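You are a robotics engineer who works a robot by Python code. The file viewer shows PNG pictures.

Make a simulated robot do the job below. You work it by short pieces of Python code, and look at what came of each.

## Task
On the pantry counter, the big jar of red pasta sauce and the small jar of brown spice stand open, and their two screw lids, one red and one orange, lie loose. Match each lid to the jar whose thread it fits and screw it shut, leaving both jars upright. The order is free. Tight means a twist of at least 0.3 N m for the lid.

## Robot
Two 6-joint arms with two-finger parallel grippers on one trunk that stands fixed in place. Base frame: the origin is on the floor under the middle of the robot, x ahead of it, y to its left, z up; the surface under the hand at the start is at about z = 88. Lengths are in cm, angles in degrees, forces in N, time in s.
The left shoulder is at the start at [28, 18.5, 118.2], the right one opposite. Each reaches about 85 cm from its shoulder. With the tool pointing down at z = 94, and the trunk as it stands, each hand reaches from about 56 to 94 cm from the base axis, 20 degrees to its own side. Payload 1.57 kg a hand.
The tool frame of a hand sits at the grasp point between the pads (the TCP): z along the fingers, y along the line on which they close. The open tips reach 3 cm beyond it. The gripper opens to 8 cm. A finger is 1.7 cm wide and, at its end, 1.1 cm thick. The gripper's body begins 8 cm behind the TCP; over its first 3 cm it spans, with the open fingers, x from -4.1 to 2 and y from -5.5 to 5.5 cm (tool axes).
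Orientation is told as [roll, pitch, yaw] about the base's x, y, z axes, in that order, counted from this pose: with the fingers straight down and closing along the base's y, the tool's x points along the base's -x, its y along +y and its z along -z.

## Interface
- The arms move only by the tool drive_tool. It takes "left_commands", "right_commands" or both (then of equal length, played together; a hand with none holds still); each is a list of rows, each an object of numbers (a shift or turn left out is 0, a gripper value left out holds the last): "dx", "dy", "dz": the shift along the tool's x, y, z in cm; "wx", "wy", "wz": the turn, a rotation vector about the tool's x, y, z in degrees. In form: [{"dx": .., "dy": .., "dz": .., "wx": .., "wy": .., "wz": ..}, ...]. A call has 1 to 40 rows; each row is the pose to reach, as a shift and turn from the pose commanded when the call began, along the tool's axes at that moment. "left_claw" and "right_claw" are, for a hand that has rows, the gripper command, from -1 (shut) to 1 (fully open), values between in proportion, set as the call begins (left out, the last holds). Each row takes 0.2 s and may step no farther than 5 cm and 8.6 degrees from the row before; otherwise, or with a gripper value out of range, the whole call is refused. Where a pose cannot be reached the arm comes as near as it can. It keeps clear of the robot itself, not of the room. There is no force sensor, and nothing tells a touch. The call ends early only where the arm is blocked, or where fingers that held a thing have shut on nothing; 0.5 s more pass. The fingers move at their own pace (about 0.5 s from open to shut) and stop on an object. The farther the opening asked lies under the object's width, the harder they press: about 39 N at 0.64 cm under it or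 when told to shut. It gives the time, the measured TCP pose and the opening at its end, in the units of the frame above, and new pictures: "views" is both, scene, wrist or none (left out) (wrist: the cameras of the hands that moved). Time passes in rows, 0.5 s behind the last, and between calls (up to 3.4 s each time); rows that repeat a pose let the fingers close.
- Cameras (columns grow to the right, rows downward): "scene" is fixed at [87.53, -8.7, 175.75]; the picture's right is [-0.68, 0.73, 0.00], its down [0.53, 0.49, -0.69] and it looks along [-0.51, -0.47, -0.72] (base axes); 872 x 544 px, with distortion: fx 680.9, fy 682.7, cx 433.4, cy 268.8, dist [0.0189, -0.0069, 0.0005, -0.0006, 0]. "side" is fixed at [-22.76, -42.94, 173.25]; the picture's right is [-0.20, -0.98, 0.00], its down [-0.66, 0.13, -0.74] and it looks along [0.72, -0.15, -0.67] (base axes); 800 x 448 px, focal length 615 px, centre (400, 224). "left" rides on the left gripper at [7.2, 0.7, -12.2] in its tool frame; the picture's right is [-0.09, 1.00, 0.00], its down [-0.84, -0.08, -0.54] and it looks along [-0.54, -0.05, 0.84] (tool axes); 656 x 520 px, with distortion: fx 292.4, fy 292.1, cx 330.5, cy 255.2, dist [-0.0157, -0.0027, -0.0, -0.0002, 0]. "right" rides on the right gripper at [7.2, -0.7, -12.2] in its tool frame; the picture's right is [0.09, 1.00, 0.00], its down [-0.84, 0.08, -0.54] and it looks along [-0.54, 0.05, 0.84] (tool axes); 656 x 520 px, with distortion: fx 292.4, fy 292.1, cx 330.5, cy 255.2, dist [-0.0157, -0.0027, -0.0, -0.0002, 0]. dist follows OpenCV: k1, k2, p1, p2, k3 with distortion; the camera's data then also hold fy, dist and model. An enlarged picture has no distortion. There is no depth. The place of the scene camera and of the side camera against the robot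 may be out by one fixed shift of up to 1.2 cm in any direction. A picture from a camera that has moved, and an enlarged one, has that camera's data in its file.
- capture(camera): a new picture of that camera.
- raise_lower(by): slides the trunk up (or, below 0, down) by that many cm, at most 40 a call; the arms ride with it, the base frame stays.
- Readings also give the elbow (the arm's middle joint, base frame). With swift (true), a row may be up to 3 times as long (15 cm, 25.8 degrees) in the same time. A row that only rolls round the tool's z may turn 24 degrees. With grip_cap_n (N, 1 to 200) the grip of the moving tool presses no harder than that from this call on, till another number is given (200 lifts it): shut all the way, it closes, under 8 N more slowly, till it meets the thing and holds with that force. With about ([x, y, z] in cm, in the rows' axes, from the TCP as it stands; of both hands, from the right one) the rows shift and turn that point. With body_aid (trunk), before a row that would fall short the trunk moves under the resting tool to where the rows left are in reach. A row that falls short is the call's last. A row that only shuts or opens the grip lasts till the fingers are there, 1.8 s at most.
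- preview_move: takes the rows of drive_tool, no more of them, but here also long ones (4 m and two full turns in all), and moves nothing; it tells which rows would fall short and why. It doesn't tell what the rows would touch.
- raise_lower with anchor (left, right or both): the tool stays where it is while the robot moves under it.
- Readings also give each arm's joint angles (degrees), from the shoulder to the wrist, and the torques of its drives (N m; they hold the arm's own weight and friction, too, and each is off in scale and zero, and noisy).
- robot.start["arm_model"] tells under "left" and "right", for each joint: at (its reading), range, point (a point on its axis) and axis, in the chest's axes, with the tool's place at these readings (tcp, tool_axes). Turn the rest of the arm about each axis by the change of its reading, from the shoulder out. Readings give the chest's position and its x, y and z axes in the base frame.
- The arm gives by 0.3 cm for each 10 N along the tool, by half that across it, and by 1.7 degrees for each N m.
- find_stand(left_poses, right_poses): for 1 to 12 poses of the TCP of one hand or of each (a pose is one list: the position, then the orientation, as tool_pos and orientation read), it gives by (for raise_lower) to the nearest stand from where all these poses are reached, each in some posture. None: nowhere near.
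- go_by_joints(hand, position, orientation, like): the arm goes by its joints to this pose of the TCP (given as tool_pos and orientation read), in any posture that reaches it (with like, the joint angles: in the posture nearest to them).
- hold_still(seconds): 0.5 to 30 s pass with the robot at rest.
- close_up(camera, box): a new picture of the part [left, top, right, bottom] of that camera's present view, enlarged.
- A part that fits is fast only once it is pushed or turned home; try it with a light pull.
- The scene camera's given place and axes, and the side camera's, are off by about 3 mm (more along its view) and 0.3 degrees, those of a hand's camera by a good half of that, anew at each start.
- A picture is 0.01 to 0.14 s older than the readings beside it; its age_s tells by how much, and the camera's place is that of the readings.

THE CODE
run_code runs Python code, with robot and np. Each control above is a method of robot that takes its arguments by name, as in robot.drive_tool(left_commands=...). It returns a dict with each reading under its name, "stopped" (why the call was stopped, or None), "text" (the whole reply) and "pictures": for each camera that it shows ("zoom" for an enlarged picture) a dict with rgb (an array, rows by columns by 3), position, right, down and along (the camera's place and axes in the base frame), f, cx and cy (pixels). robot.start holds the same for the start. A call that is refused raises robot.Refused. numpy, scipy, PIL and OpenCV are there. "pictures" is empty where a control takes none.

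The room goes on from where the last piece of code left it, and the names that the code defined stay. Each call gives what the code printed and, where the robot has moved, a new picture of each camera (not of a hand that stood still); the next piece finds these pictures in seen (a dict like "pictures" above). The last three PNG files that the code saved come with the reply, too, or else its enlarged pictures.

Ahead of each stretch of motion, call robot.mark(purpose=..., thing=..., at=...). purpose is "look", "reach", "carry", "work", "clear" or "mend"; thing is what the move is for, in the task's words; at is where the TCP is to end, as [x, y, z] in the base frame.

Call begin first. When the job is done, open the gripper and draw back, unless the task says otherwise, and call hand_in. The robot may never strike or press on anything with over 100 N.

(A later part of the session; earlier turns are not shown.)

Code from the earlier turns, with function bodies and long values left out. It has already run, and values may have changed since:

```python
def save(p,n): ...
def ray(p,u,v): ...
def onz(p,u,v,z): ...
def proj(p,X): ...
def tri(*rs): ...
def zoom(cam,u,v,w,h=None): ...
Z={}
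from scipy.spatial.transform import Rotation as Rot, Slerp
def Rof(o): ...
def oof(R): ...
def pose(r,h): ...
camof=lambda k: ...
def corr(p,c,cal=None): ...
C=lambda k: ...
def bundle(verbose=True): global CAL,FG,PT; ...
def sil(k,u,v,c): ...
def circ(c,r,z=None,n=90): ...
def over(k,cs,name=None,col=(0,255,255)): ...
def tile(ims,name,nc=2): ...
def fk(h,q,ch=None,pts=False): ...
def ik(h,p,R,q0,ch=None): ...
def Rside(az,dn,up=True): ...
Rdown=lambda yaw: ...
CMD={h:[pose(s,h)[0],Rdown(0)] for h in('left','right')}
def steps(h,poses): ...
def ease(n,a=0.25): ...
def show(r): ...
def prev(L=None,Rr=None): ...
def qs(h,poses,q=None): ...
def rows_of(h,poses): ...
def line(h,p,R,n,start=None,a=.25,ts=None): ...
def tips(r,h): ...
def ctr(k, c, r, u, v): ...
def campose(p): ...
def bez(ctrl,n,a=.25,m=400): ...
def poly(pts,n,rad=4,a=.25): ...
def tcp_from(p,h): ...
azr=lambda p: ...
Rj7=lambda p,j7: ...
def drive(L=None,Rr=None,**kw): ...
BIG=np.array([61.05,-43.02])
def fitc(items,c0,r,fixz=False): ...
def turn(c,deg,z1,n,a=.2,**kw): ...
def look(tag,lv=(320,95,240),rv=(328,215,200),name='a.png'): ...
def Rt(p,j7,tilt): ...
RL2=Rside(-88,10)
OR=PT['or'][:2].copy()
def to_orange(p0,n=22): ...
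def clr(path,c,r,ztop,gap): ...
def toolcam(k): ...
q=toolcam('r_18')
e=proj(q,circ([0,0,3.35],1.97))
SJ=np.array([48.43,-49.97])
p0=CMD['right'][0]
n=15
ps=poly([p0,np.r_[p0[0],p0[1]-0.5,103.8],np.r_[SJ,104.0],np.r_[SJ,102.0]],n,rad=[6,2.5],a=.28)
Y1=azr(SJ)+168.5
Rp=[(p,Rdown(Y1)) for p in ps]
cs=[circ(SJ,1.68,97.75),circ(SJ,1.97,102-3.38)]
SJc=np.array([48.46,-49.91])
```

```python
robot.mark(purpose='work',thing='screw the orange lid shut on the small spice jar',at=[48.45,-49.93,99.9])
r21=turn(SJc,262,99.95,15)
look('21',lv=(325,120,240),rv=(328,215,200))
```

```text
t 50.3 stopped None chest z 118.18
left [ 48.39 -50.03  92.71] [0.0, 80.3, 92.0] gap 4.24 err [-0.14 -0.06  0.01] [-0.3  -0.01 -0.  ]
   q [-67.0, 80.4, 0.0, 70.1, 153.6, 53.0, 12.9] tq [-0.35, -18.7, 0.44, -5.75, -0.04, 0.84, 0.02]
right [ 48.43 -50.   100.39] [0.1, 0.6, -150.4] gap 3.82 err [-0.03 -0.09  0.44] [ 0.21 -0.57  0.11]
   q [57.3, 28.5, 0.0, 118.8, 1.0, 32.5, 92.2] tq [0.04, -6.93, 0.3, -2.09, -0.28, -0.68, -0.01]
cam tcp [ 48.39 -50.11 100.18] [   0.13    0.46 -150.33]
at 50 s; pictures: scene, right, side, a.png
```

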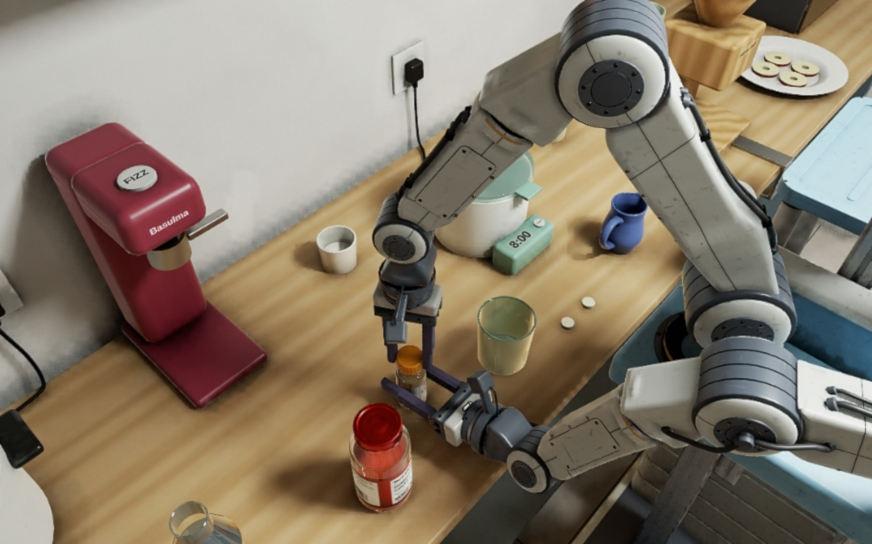

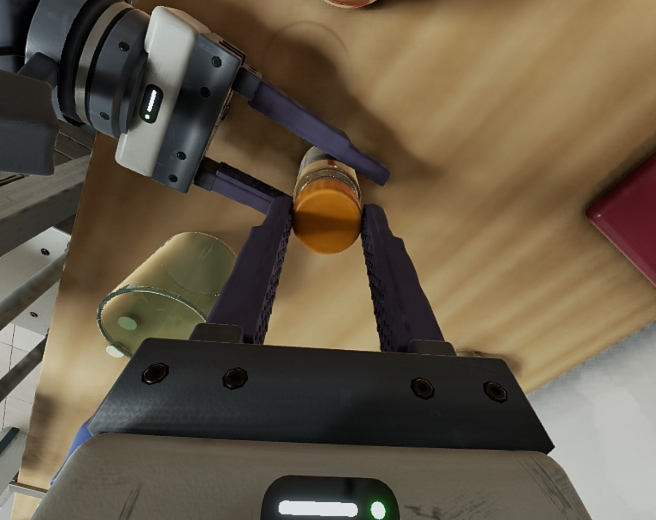

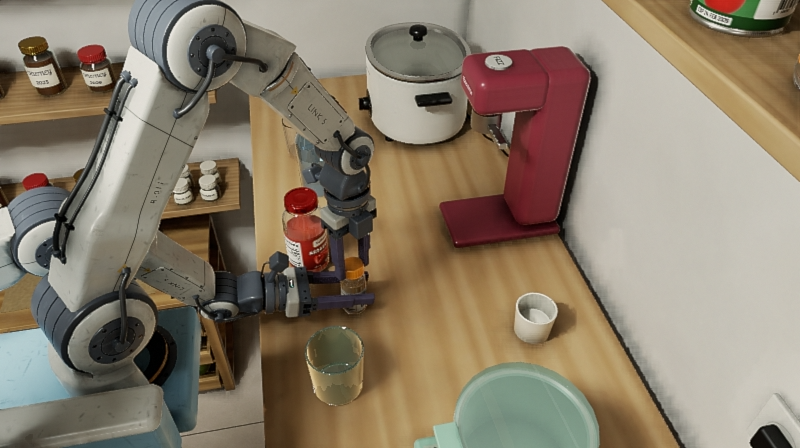

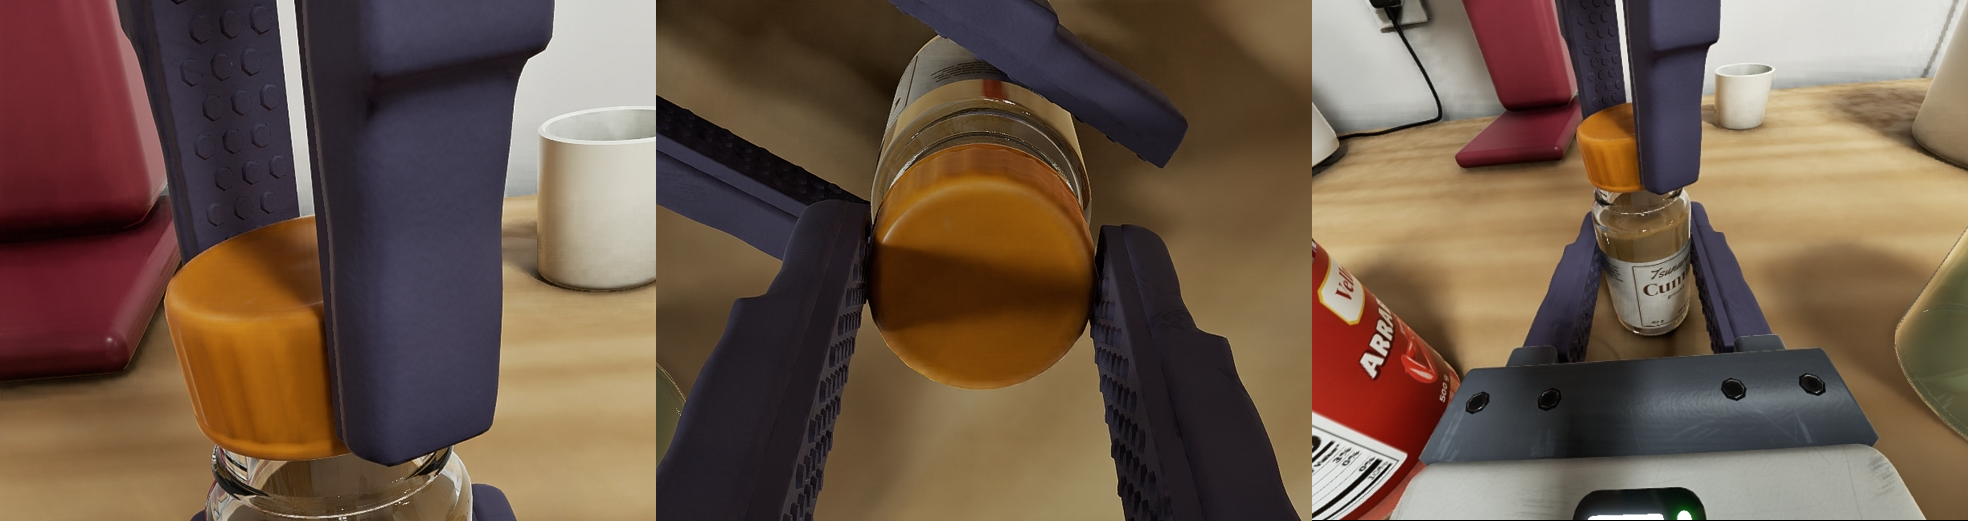

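```python
Z['sc_21']=zoom('scene',410,365,110);Z['si_21']=zoom('side',352,275,100);Z['l_21b']=zoom('left',322,155,160);Z['r_21b']=zoom('right',328,205,130)
cs=[circ(SJ,1.68,97.75),circ(SJ,1.97,100.3-3.42),circ(SJ,1.85,100.3-1.65)]
tile([over('sc_21',cs),over('si_21',cs)],'a.png');tile([over('l_21b',[]),over('r_21b',[])],'b.png')
tile([over(k,[]).crop((190,100,470,420)).resize((560,640)) for k in('r_19','r_20','r_21')],'c.png',3)
```

```text
at 50 s; pictures: a.png, b.png, c.png
```

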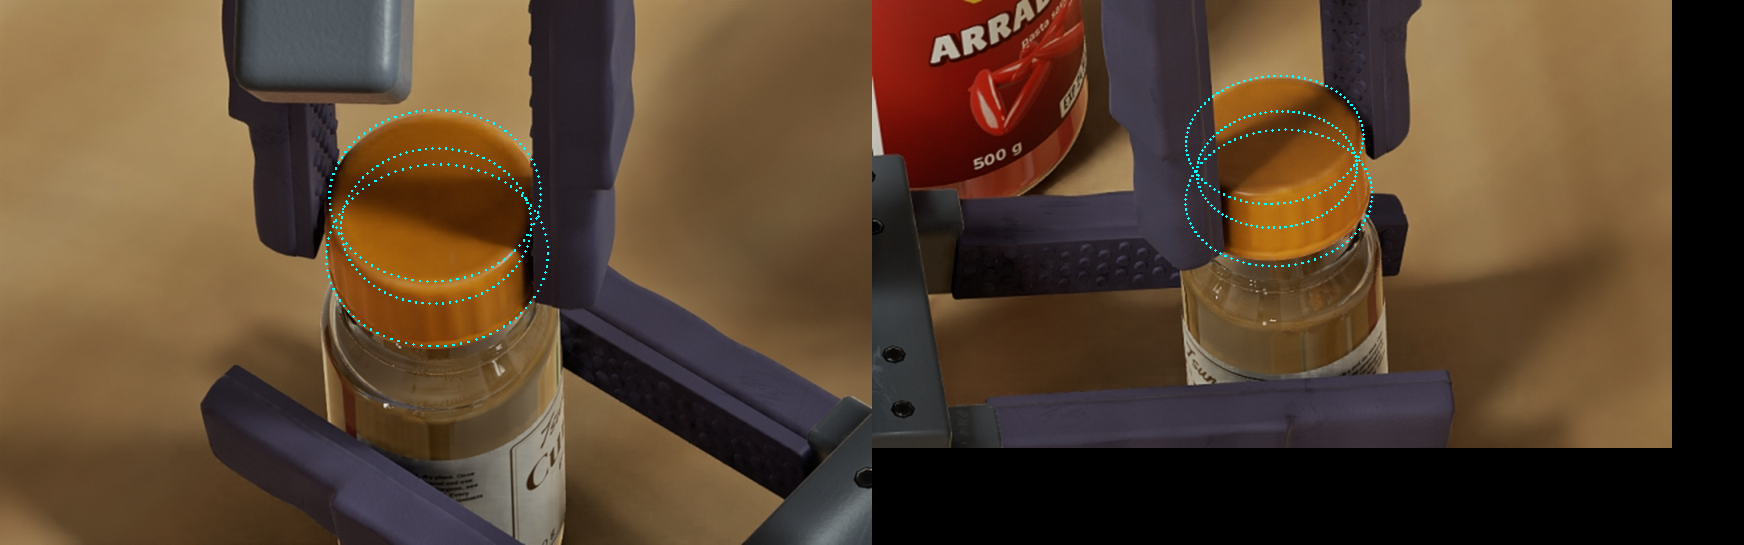

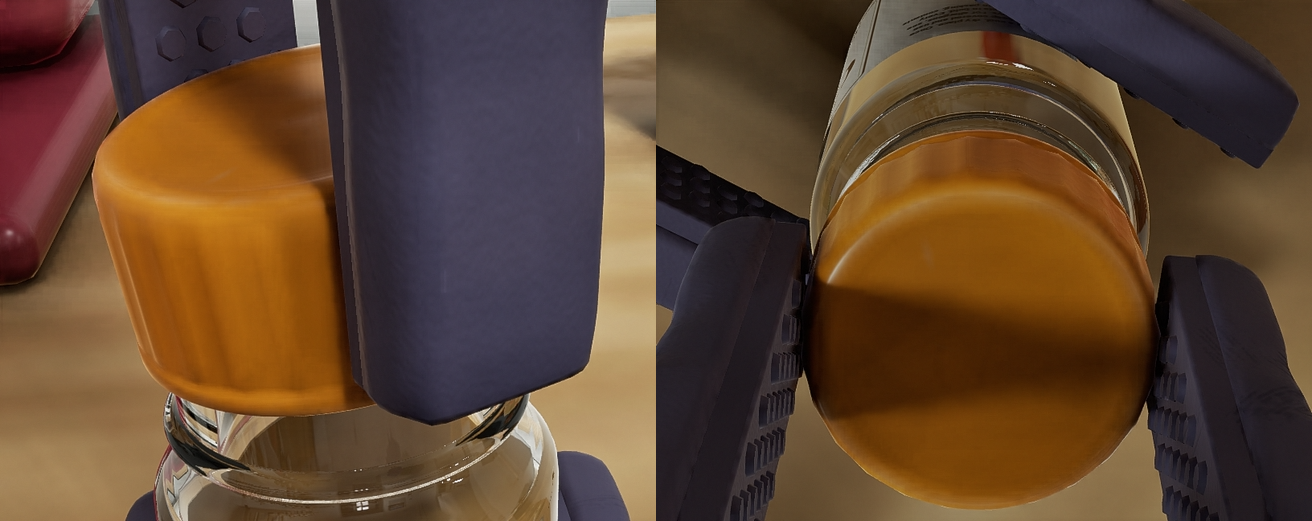

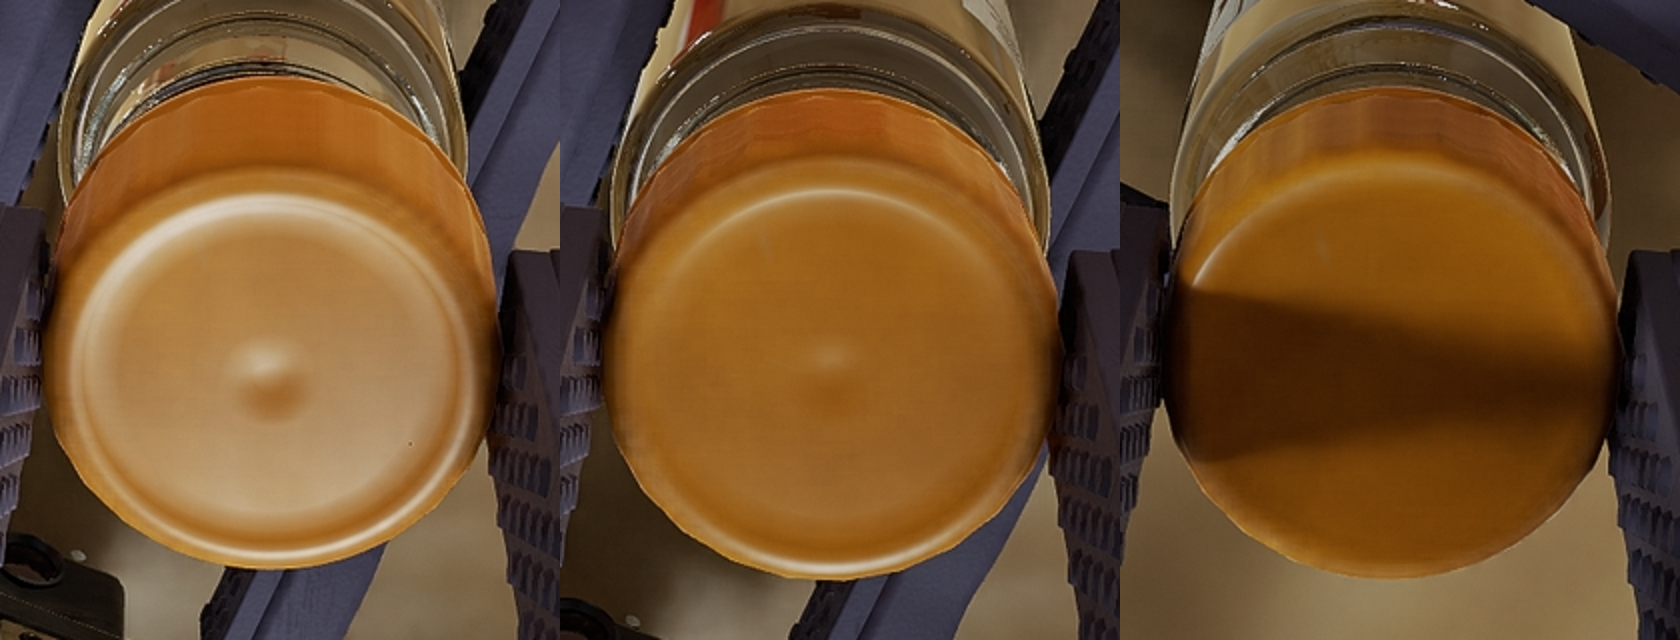

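```python
robot.mark(purpose='mend',thing='orange lid, sitting tilted on the spice jar',at=[48.45,-49.93,100.3])
r22=drive(None,[(np.r_[SJc,100.3],CMD['right'][1])],right_claw=0.35)
look('22',lv=(325,120,240),rv=(328,215,200))
Z['sc_22']=zoom('scene',410,365,110);Z['si_22']=zoom('side',352,275,100)
tile([over('sc_22',cs),over('si_22',cs)],'b.png')
```

```text
t 51.3 stopped None chest z 118.17
left [ 48.38 -50.01  92.71] [-0.3, 80.2, 91.5] gap 4.24 err [-0.15 -0.04  0.01] [-0.2  -0.06 -0.2 ]
   q [-67.0, 80.3, 0.0, 70.4, 153.7, 53.2, 12.7] tq [0.33, -18.63, 0.29, -5.97, 0.19, 0.72, 0.0]
right [ 48.4  -49.87 100.15] [0.2, 0.1, -150.4] gap 5.39 err [-0.06  0.04 -0.15] [-0.12 -0.19  0.11]
   q [57.1, 28.3, 0.0, 119.1, 0.1, 32.4, 93.2] tq [-0.38, -10.79, 0.22, -3.66, 0.09, 0.06, -0.03]
cam tcp [ 48.27 -50.13 100.26] [   0.19    0.05 -150.37]
at 51 s; pictures: scene, right, side, a.png, b.png
```

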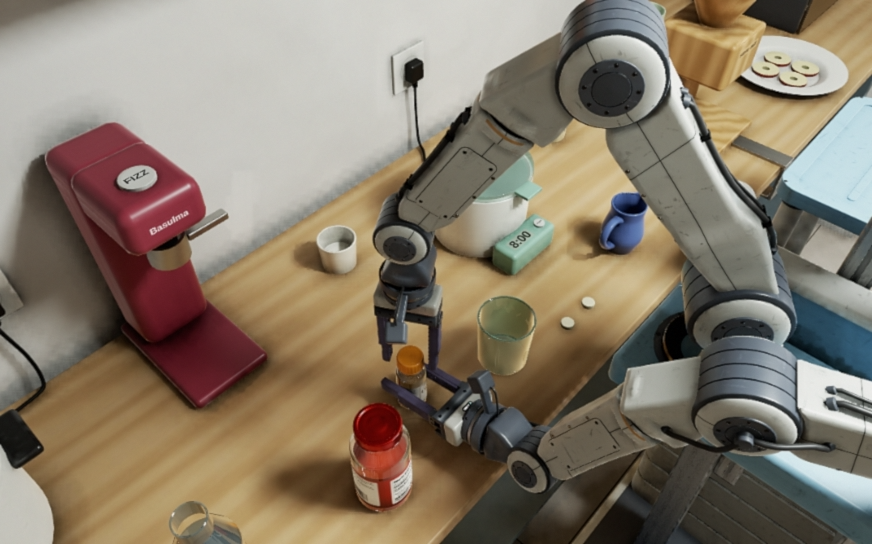

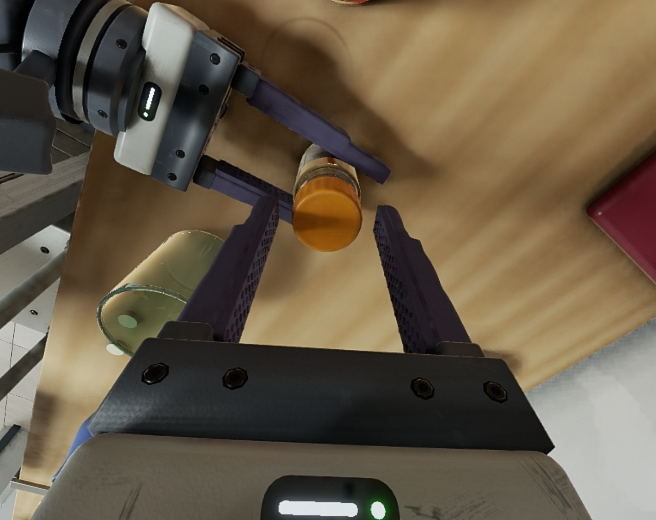

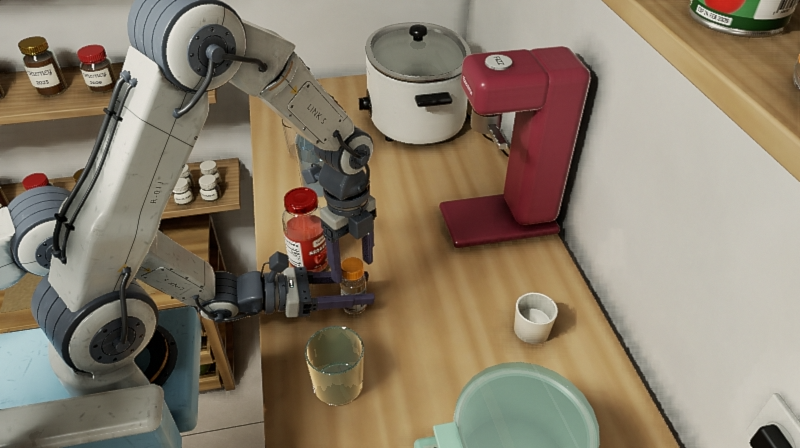

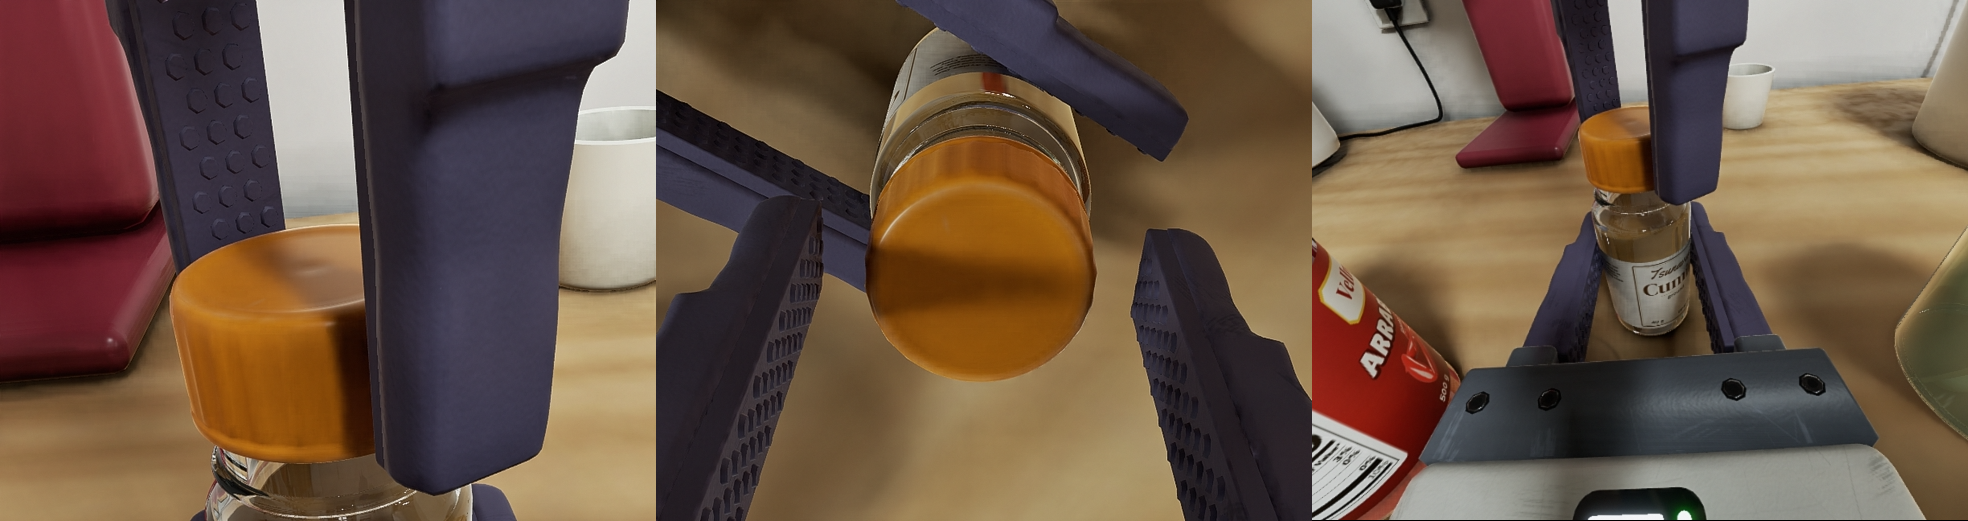

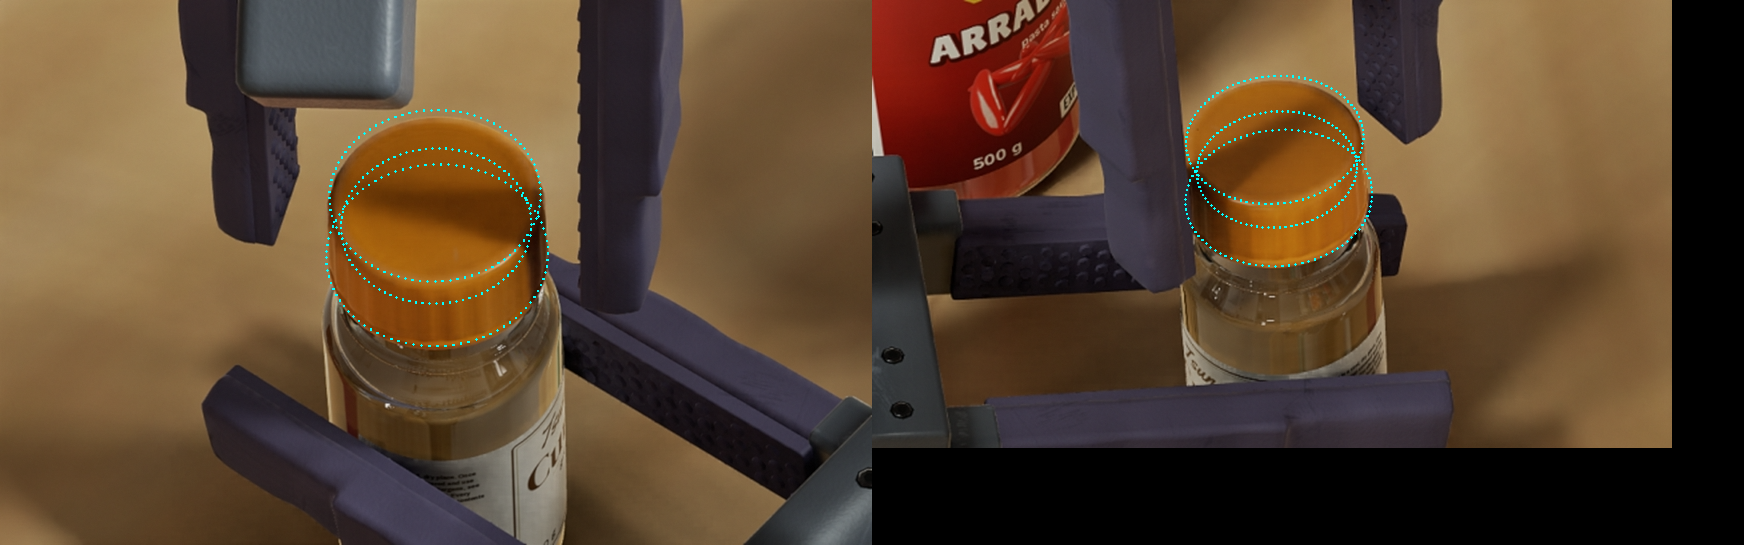

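```python
r23=turn(SJc,-262,100.2,14,quiet=True)
r24=drive(None,[tuple(CMD['right'])],right_claw=-1,grip_cap_n=28)
look('24',lv=(325,120,240),rv=(328,215,200))
tile([over(k,[]).crop((190,100,470,420)).resize((560,640)) for k in('r_19','r_22','r_24')],'c.png',3)
```

```text
t 56.1 stopped None chest z 118.18
left [ 48.33 -50.01  92.71] [-1.2, 80.1, 90.7] gap 4.24 err [-0.2  -0.04  0.01] [-0.1  -0.21 -0.12]
   q [-67.0, 80.3, 0.0, 70.4, 153.8, 53.3, 12.5] tq [1.87, -18.85, 0.46, -5.94, 0.6, 0.48, 0.19]
right [ 48.44 -50.05 100.13] [-0.4, 0.0, 111.8] gap 3.83 err [-0.02 -0.14 -0.07] [ 0.15 -0.37  0.31]
   q [57.3, 28.7, 0.0, 118.8, 0.7, 32.4, -169.6] tq [-0.04, -9.86, 0.12, -3.38, -0.08, 0.26, -0.07]
cam tcp [ 48.33 -50.08 100.07] [ -0.39  -0.05 111.81]
at 56 s; pictures: scene, right, side, a.png, c.png
```

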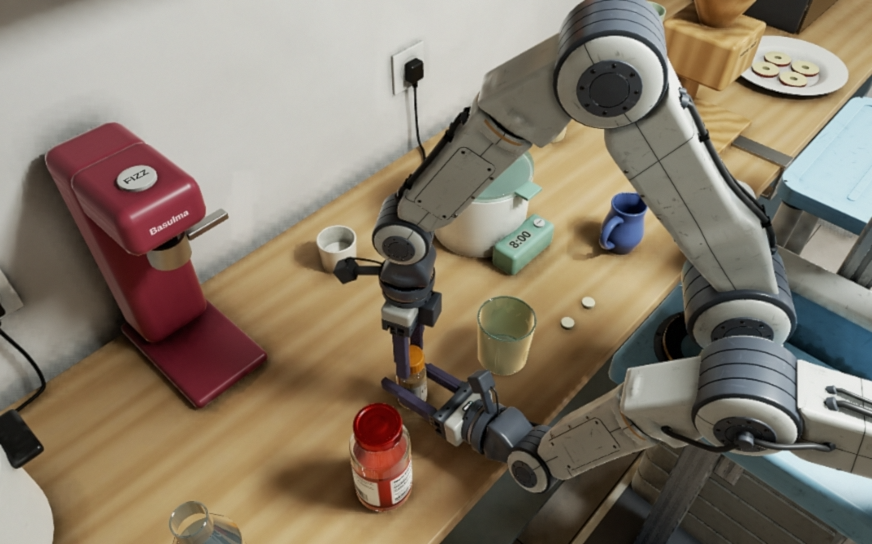

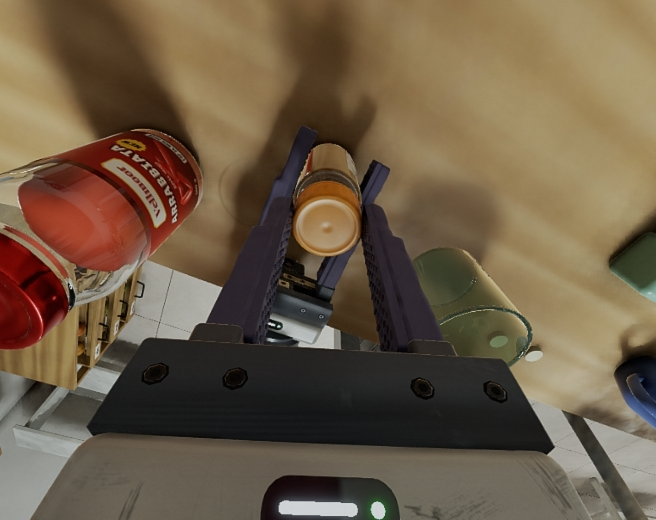

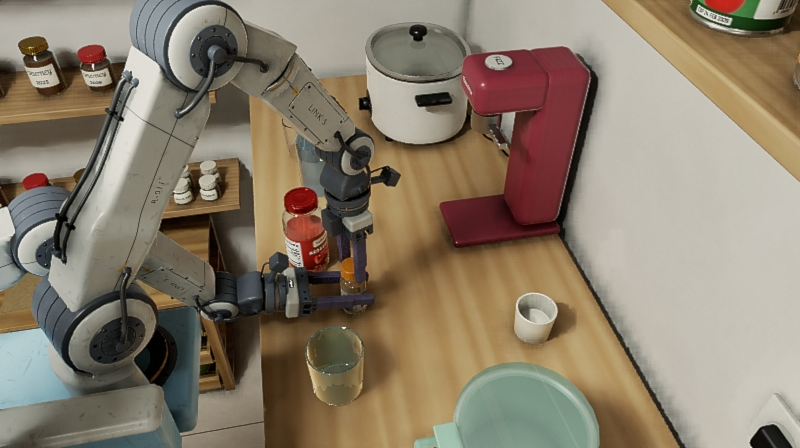

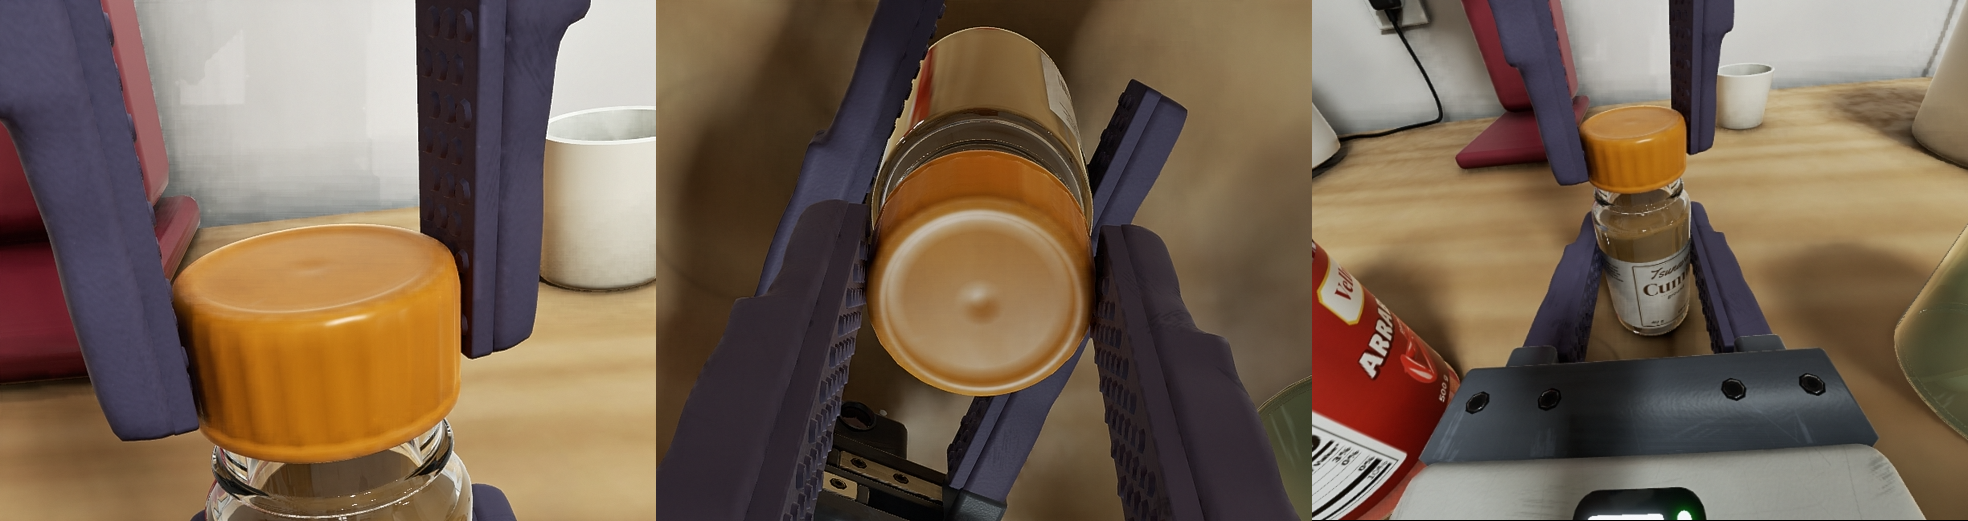

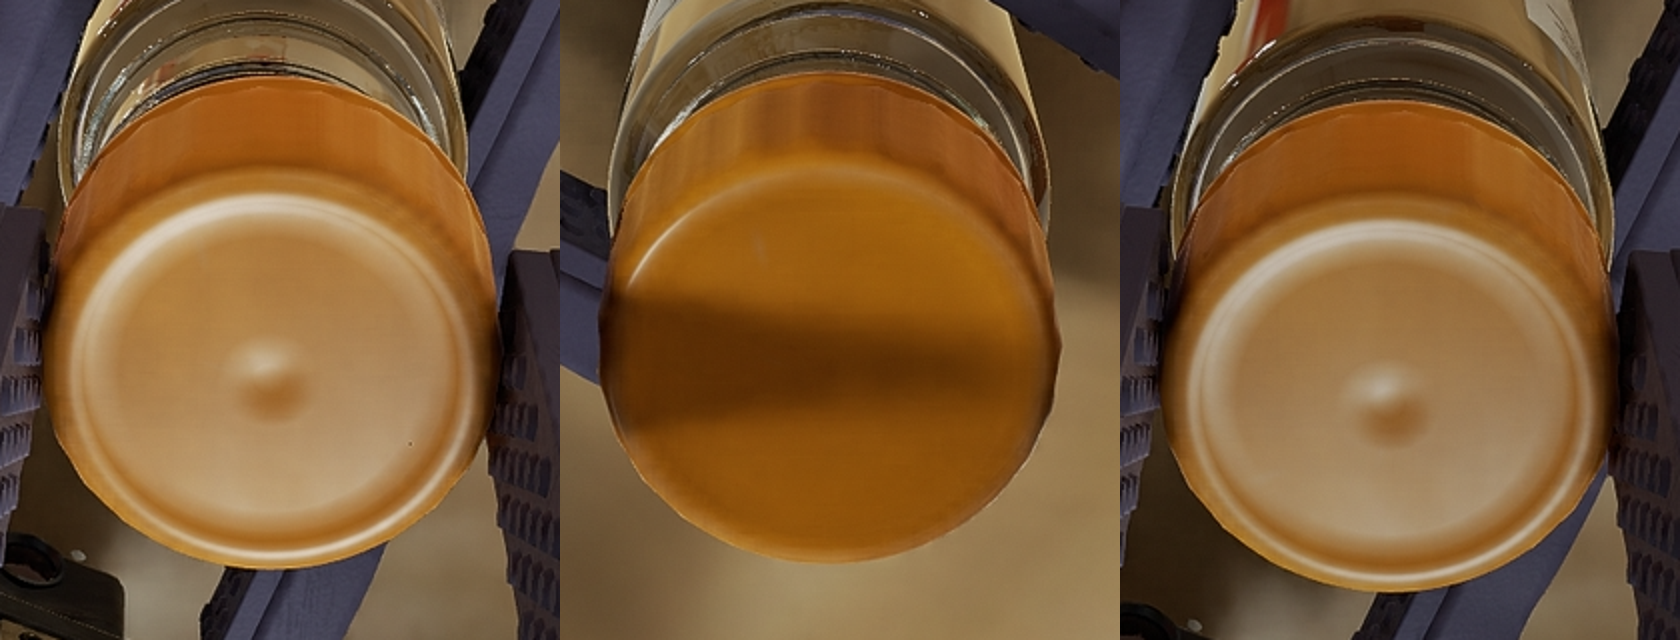

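```python
robot.mark(purpose='work',thing='screw the orange lid shut on the small spice jar',at=[48.45,-49.93,99.8])
Ra=CMD['right'][1]
path=[(np.r_[SJc,100.2-0.1*min(1,(i+1)/2)-0.26*t],Ra@Rot.from_rotvec([0,0,262*t],degrees=True).as_matrix()) for i,t in enumerate(ease(15,.2))]
r25=drive(None,path)
look('25',lv=(325,120,240),rv=(328,215,200))
Z['sc_25']=zoom('scene',410,365,110);Z['si_25']=zoom('side',352,275,100)
tile([over('sc_25',cs),over('si_25',cs)],'b.png')
```

```text
t 59.6 stopped None chest z 118.18
left [ 48.34 -50.03  92.71] [-2.1, 80.3, 89.4] gap 4.24 err [-0.19 -0.06  0.01] [-0.3  -0.36 -0.53]
   q [-66.8, 80.5, 0.0, 70.0, 152.8, 53.2, 12.9] tq [1.02, -18.64, 0.75, -5.32, 0.71, 0.42, 0.36]
right [ 48.44 -49.98 100.04] [-0.1, 0.6, -150.1] gap 3.83 err [-0.02 -0.07  0.2 ] [ 0.38 -0.47  0.41]
   q [57.2, 29.0, 0.0, 118.9, 0.9, 32.1, 92.1] tq [0.65, -9.03, 0.49, -3.28, -0.05, 0.05, 0.28]
cam tcp [ 48.41 -50.04  99.88] [  -0.05    0.47 -149.99]
at 60 s; pictures: scene, right, side, a.png, b.png
```

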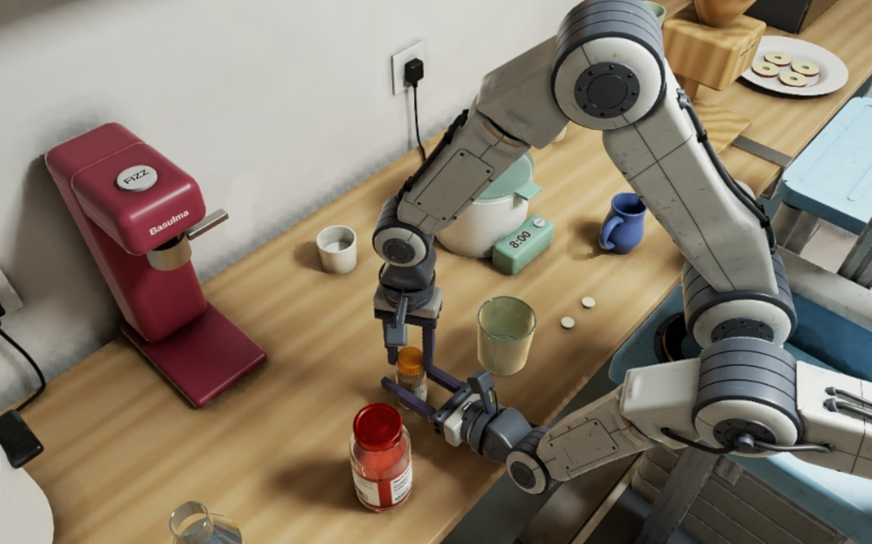

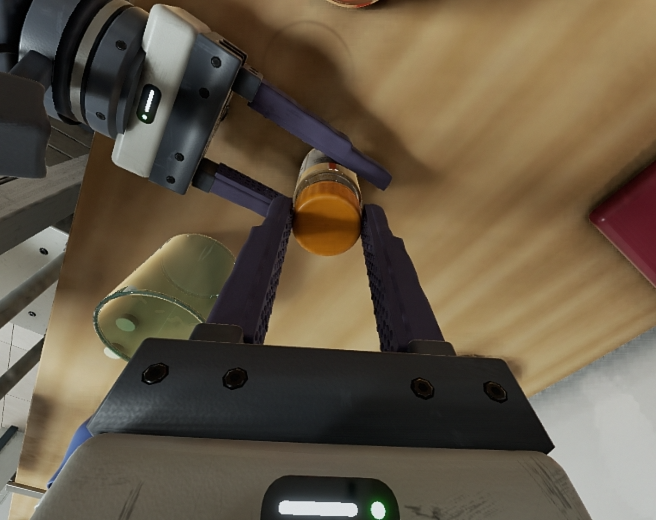

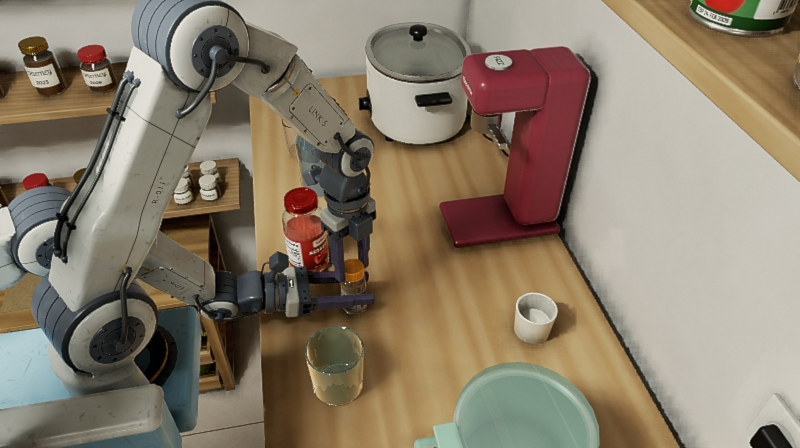

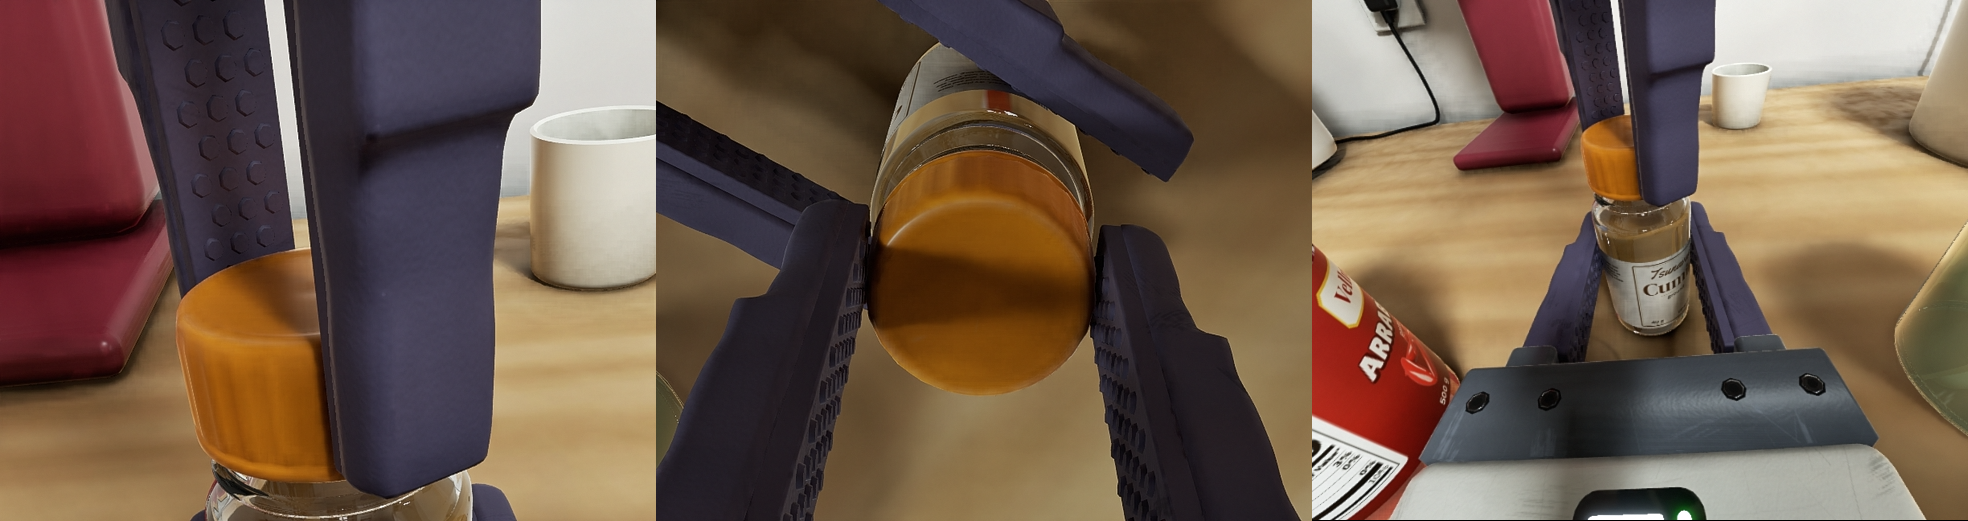

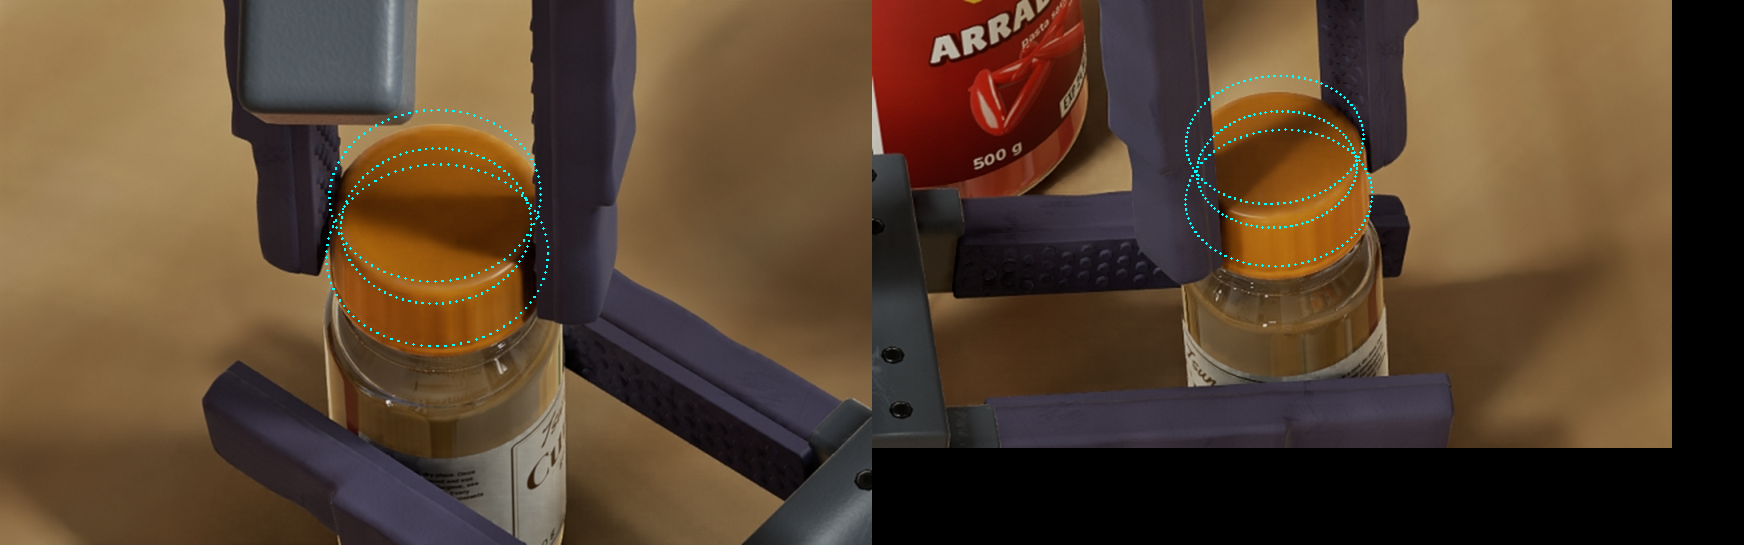

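```python
r26=turn(SJc,28,99.85,5,a=.3)
look('26',lv=(325,150,240),rv=(328,215,200))
```

```text
t 61.3 stopped None chest z 118.18
left [ 48.61 -50.11  92.65] [0.0, 80.1, 91.1] gap 4.24 err [ 0.08 -0.14 -0.05] [-0.1 -0.  -0.9]
   q [-66.5, 80.5, 0.0, 69.8, 151.8, 53.1, 13.8] tq [-0.89, -17.83, 0.4, -5.14, 0.22, 0.73, 0.1]
right [ 48.39 -49.9   99.86] [-0.3, 0.4, -177.4] gap 3.83 err [-0.07  0.01  0.01] [ 0.31 -0.39  1.11]
   q [57.3, 29.0, 0.0, 119.0, 0.7, 32.1, 119.6] tq [0.33, -11.08, 0.23, -4.11, 0.82, -0.74, 0.62]
cam tcp [ 48.31 -50.05  99.79] [  -0.24    0.19 -177.43]
at 61 s; pictures: scene, right, side, a.png
```

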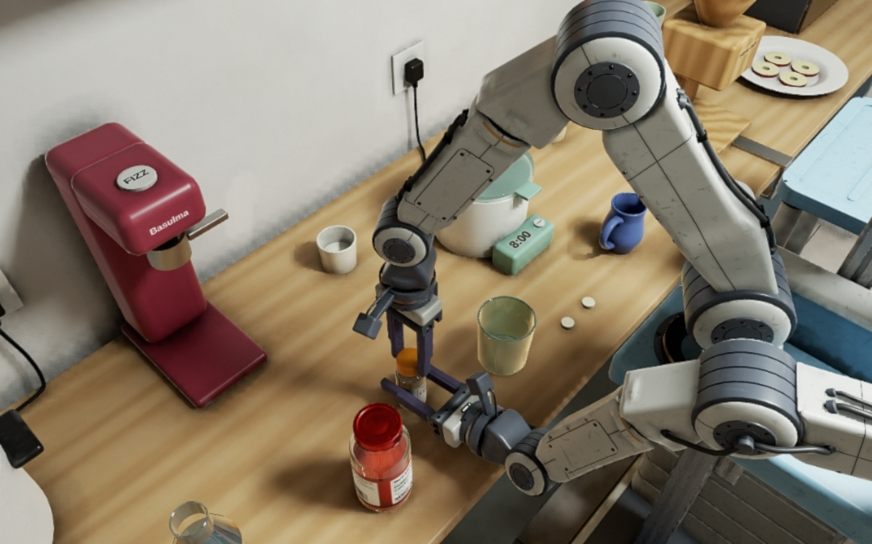

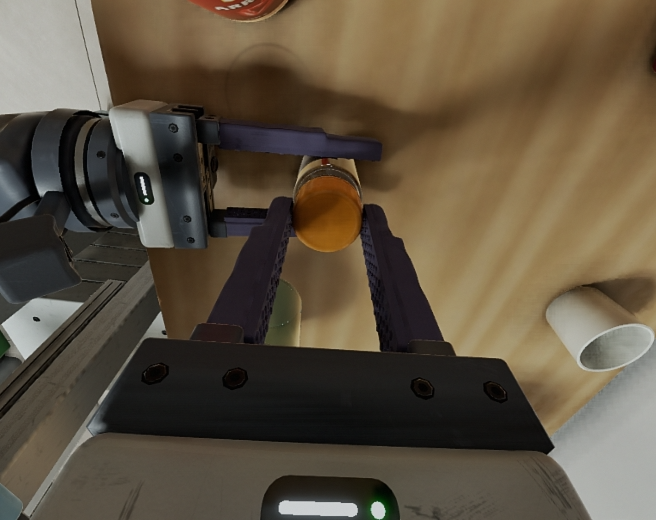

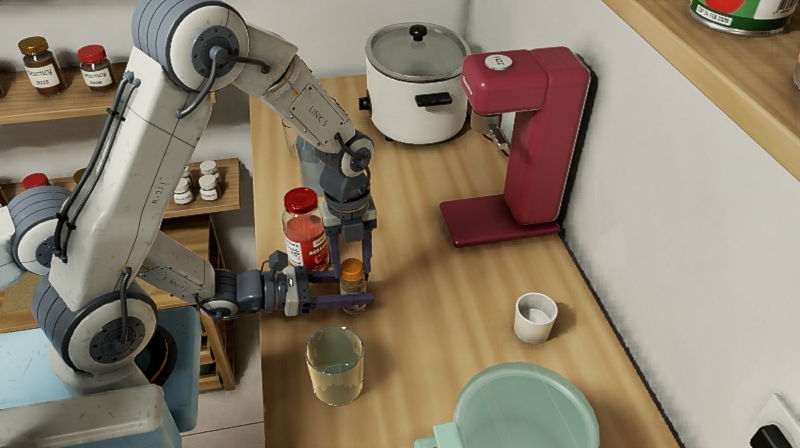

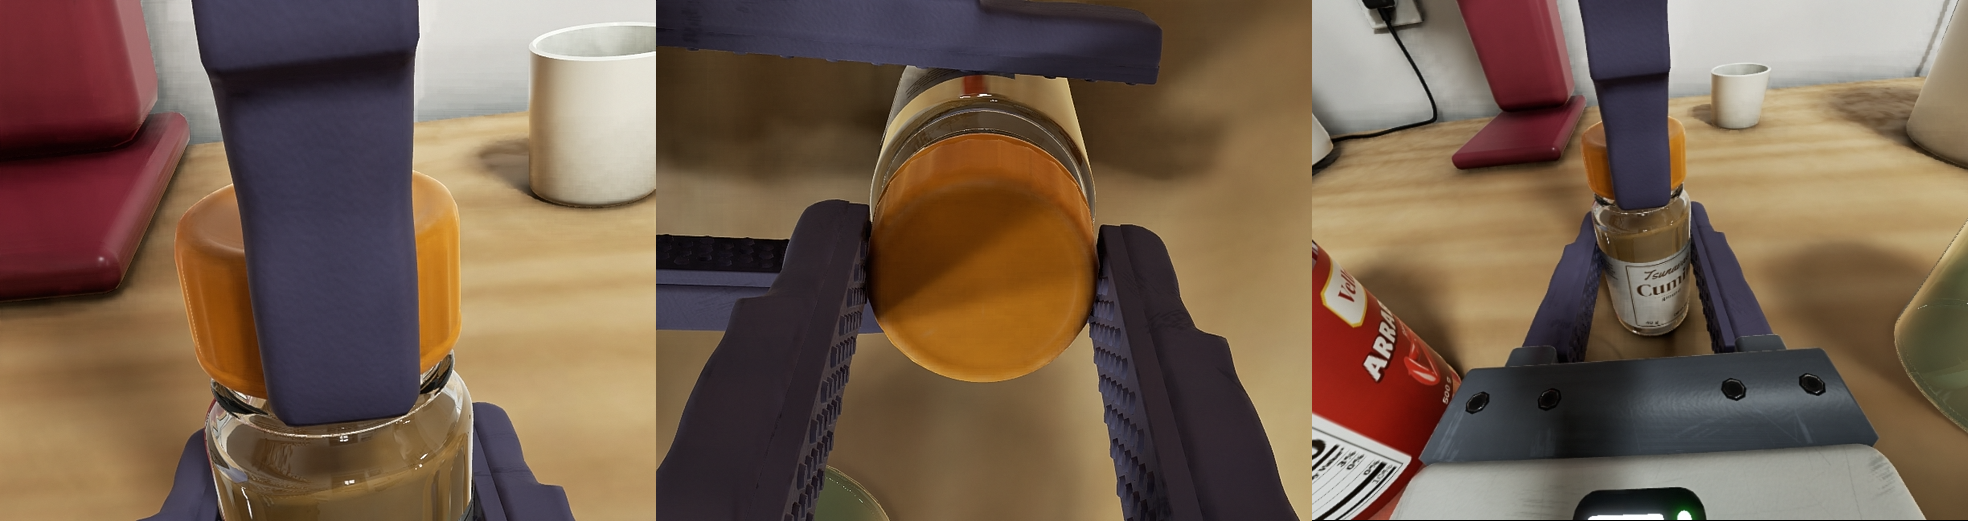

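```python
robot.mark(purpose='clear',thing='the closed small jar of brown spice',at=[48.46,-49.91,99.85])
r27=drive([tuple(CMD['left'])],[tuple(CMD['right'])],left_claw=0.8,right_claw=0.55)
look('27',lv=(325,150,240),rv=(328,215,200))
Z['sc_27']=zoom('scene',410,375,130);Z['si_27']=zoom('side',352,285,130)
cs=[circ(SJ,1.95,96.55),circ(SJ,1.85,98.25)]
tile([over('sc_27',cs),over('si_27',cs)],'b.png')
T2=18;LC=np.r_[SJc,97.4];n=17
j0=azr(SJc)-oof(CMD['right'][1])[2];print(j0)
Rp=[]
for t in ease(n,.15):
    R=Rt(LC,j0*(1-t),T2*np.clip((t-.3)/.7,0,1));Rp.append((LC-(2.45-0.4*t)*R[:,2],R))
Lp=line('left',CMD['left'][0]-17*RL2[:,2],RL2,13,a=.3)
print(steps('right',Rp),qs('right',Rp)[::4],clr(Rp,SJ,1.97,98.3,6.2))
prev(Lp+[Lp[-1]]*4,Rp)
```

```text
t 61.9 stopped None chest z 118.17
left [ 48.46 -50.13  92.68] [0.1, 80.2, 91.9] gap 7.26 err [-0.07 -0.16 -0.02] [-0.2   0.01 -0.2 ]
   q [-67.0, 80.3, 0.0, 70.2, 153.4, 53.1, 12.9] tq [-0.33, -19.68, 0.48, -5.64, 0.2, 0.85, 0.01]
right [ 48.43 -50.06  99.78] [-0.3, 0.3, -178.5] gap 6.2 err [-0.03 -0.15 -0.07] [ 0.31 -0.29  0.01]
   q [57.3, 29.2, 0.0, 118.7, 0.7, 32.2, 120.6] tq [-0.78, -10.72, 0.22, -3.26, 0.05, -0.08, -0.03]
cam tcp [ 48.28 -50.23  99.82] [  -0.2     0.14 -178.49]
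121.5883957490215
(np.float64(0.07633427386217126), np.float64(8.553204654802535)) [[ 56.94  29.03   0.   119.03  -0.    31.96 119.93   0.  ]
 [ 56.94  29.17   0.   119.05  -0.    31.79  90.07   0.  ]
 [ 56.94  26.66   0.   124.99   0.01  22.34  56.59   0.  ]
 [ 56.94  24.52   0.   131.64   0.03  10.74  23.09   0.  ]
 [ 56.94  23.68   0.   136.02   0.21   2.3   -0.23   0.  ]] [1.1, 1.1, 1.1, 1.1, 1.1, 1.1, 1.1, 1.1, 1.0, 1.0, 1.0, 1.0, 1.0, 1.0, 1.1, 1.1, 1.1]
every row is in reach
at 62 s; pictures: scene, right, left, side, a.png, b.png
```

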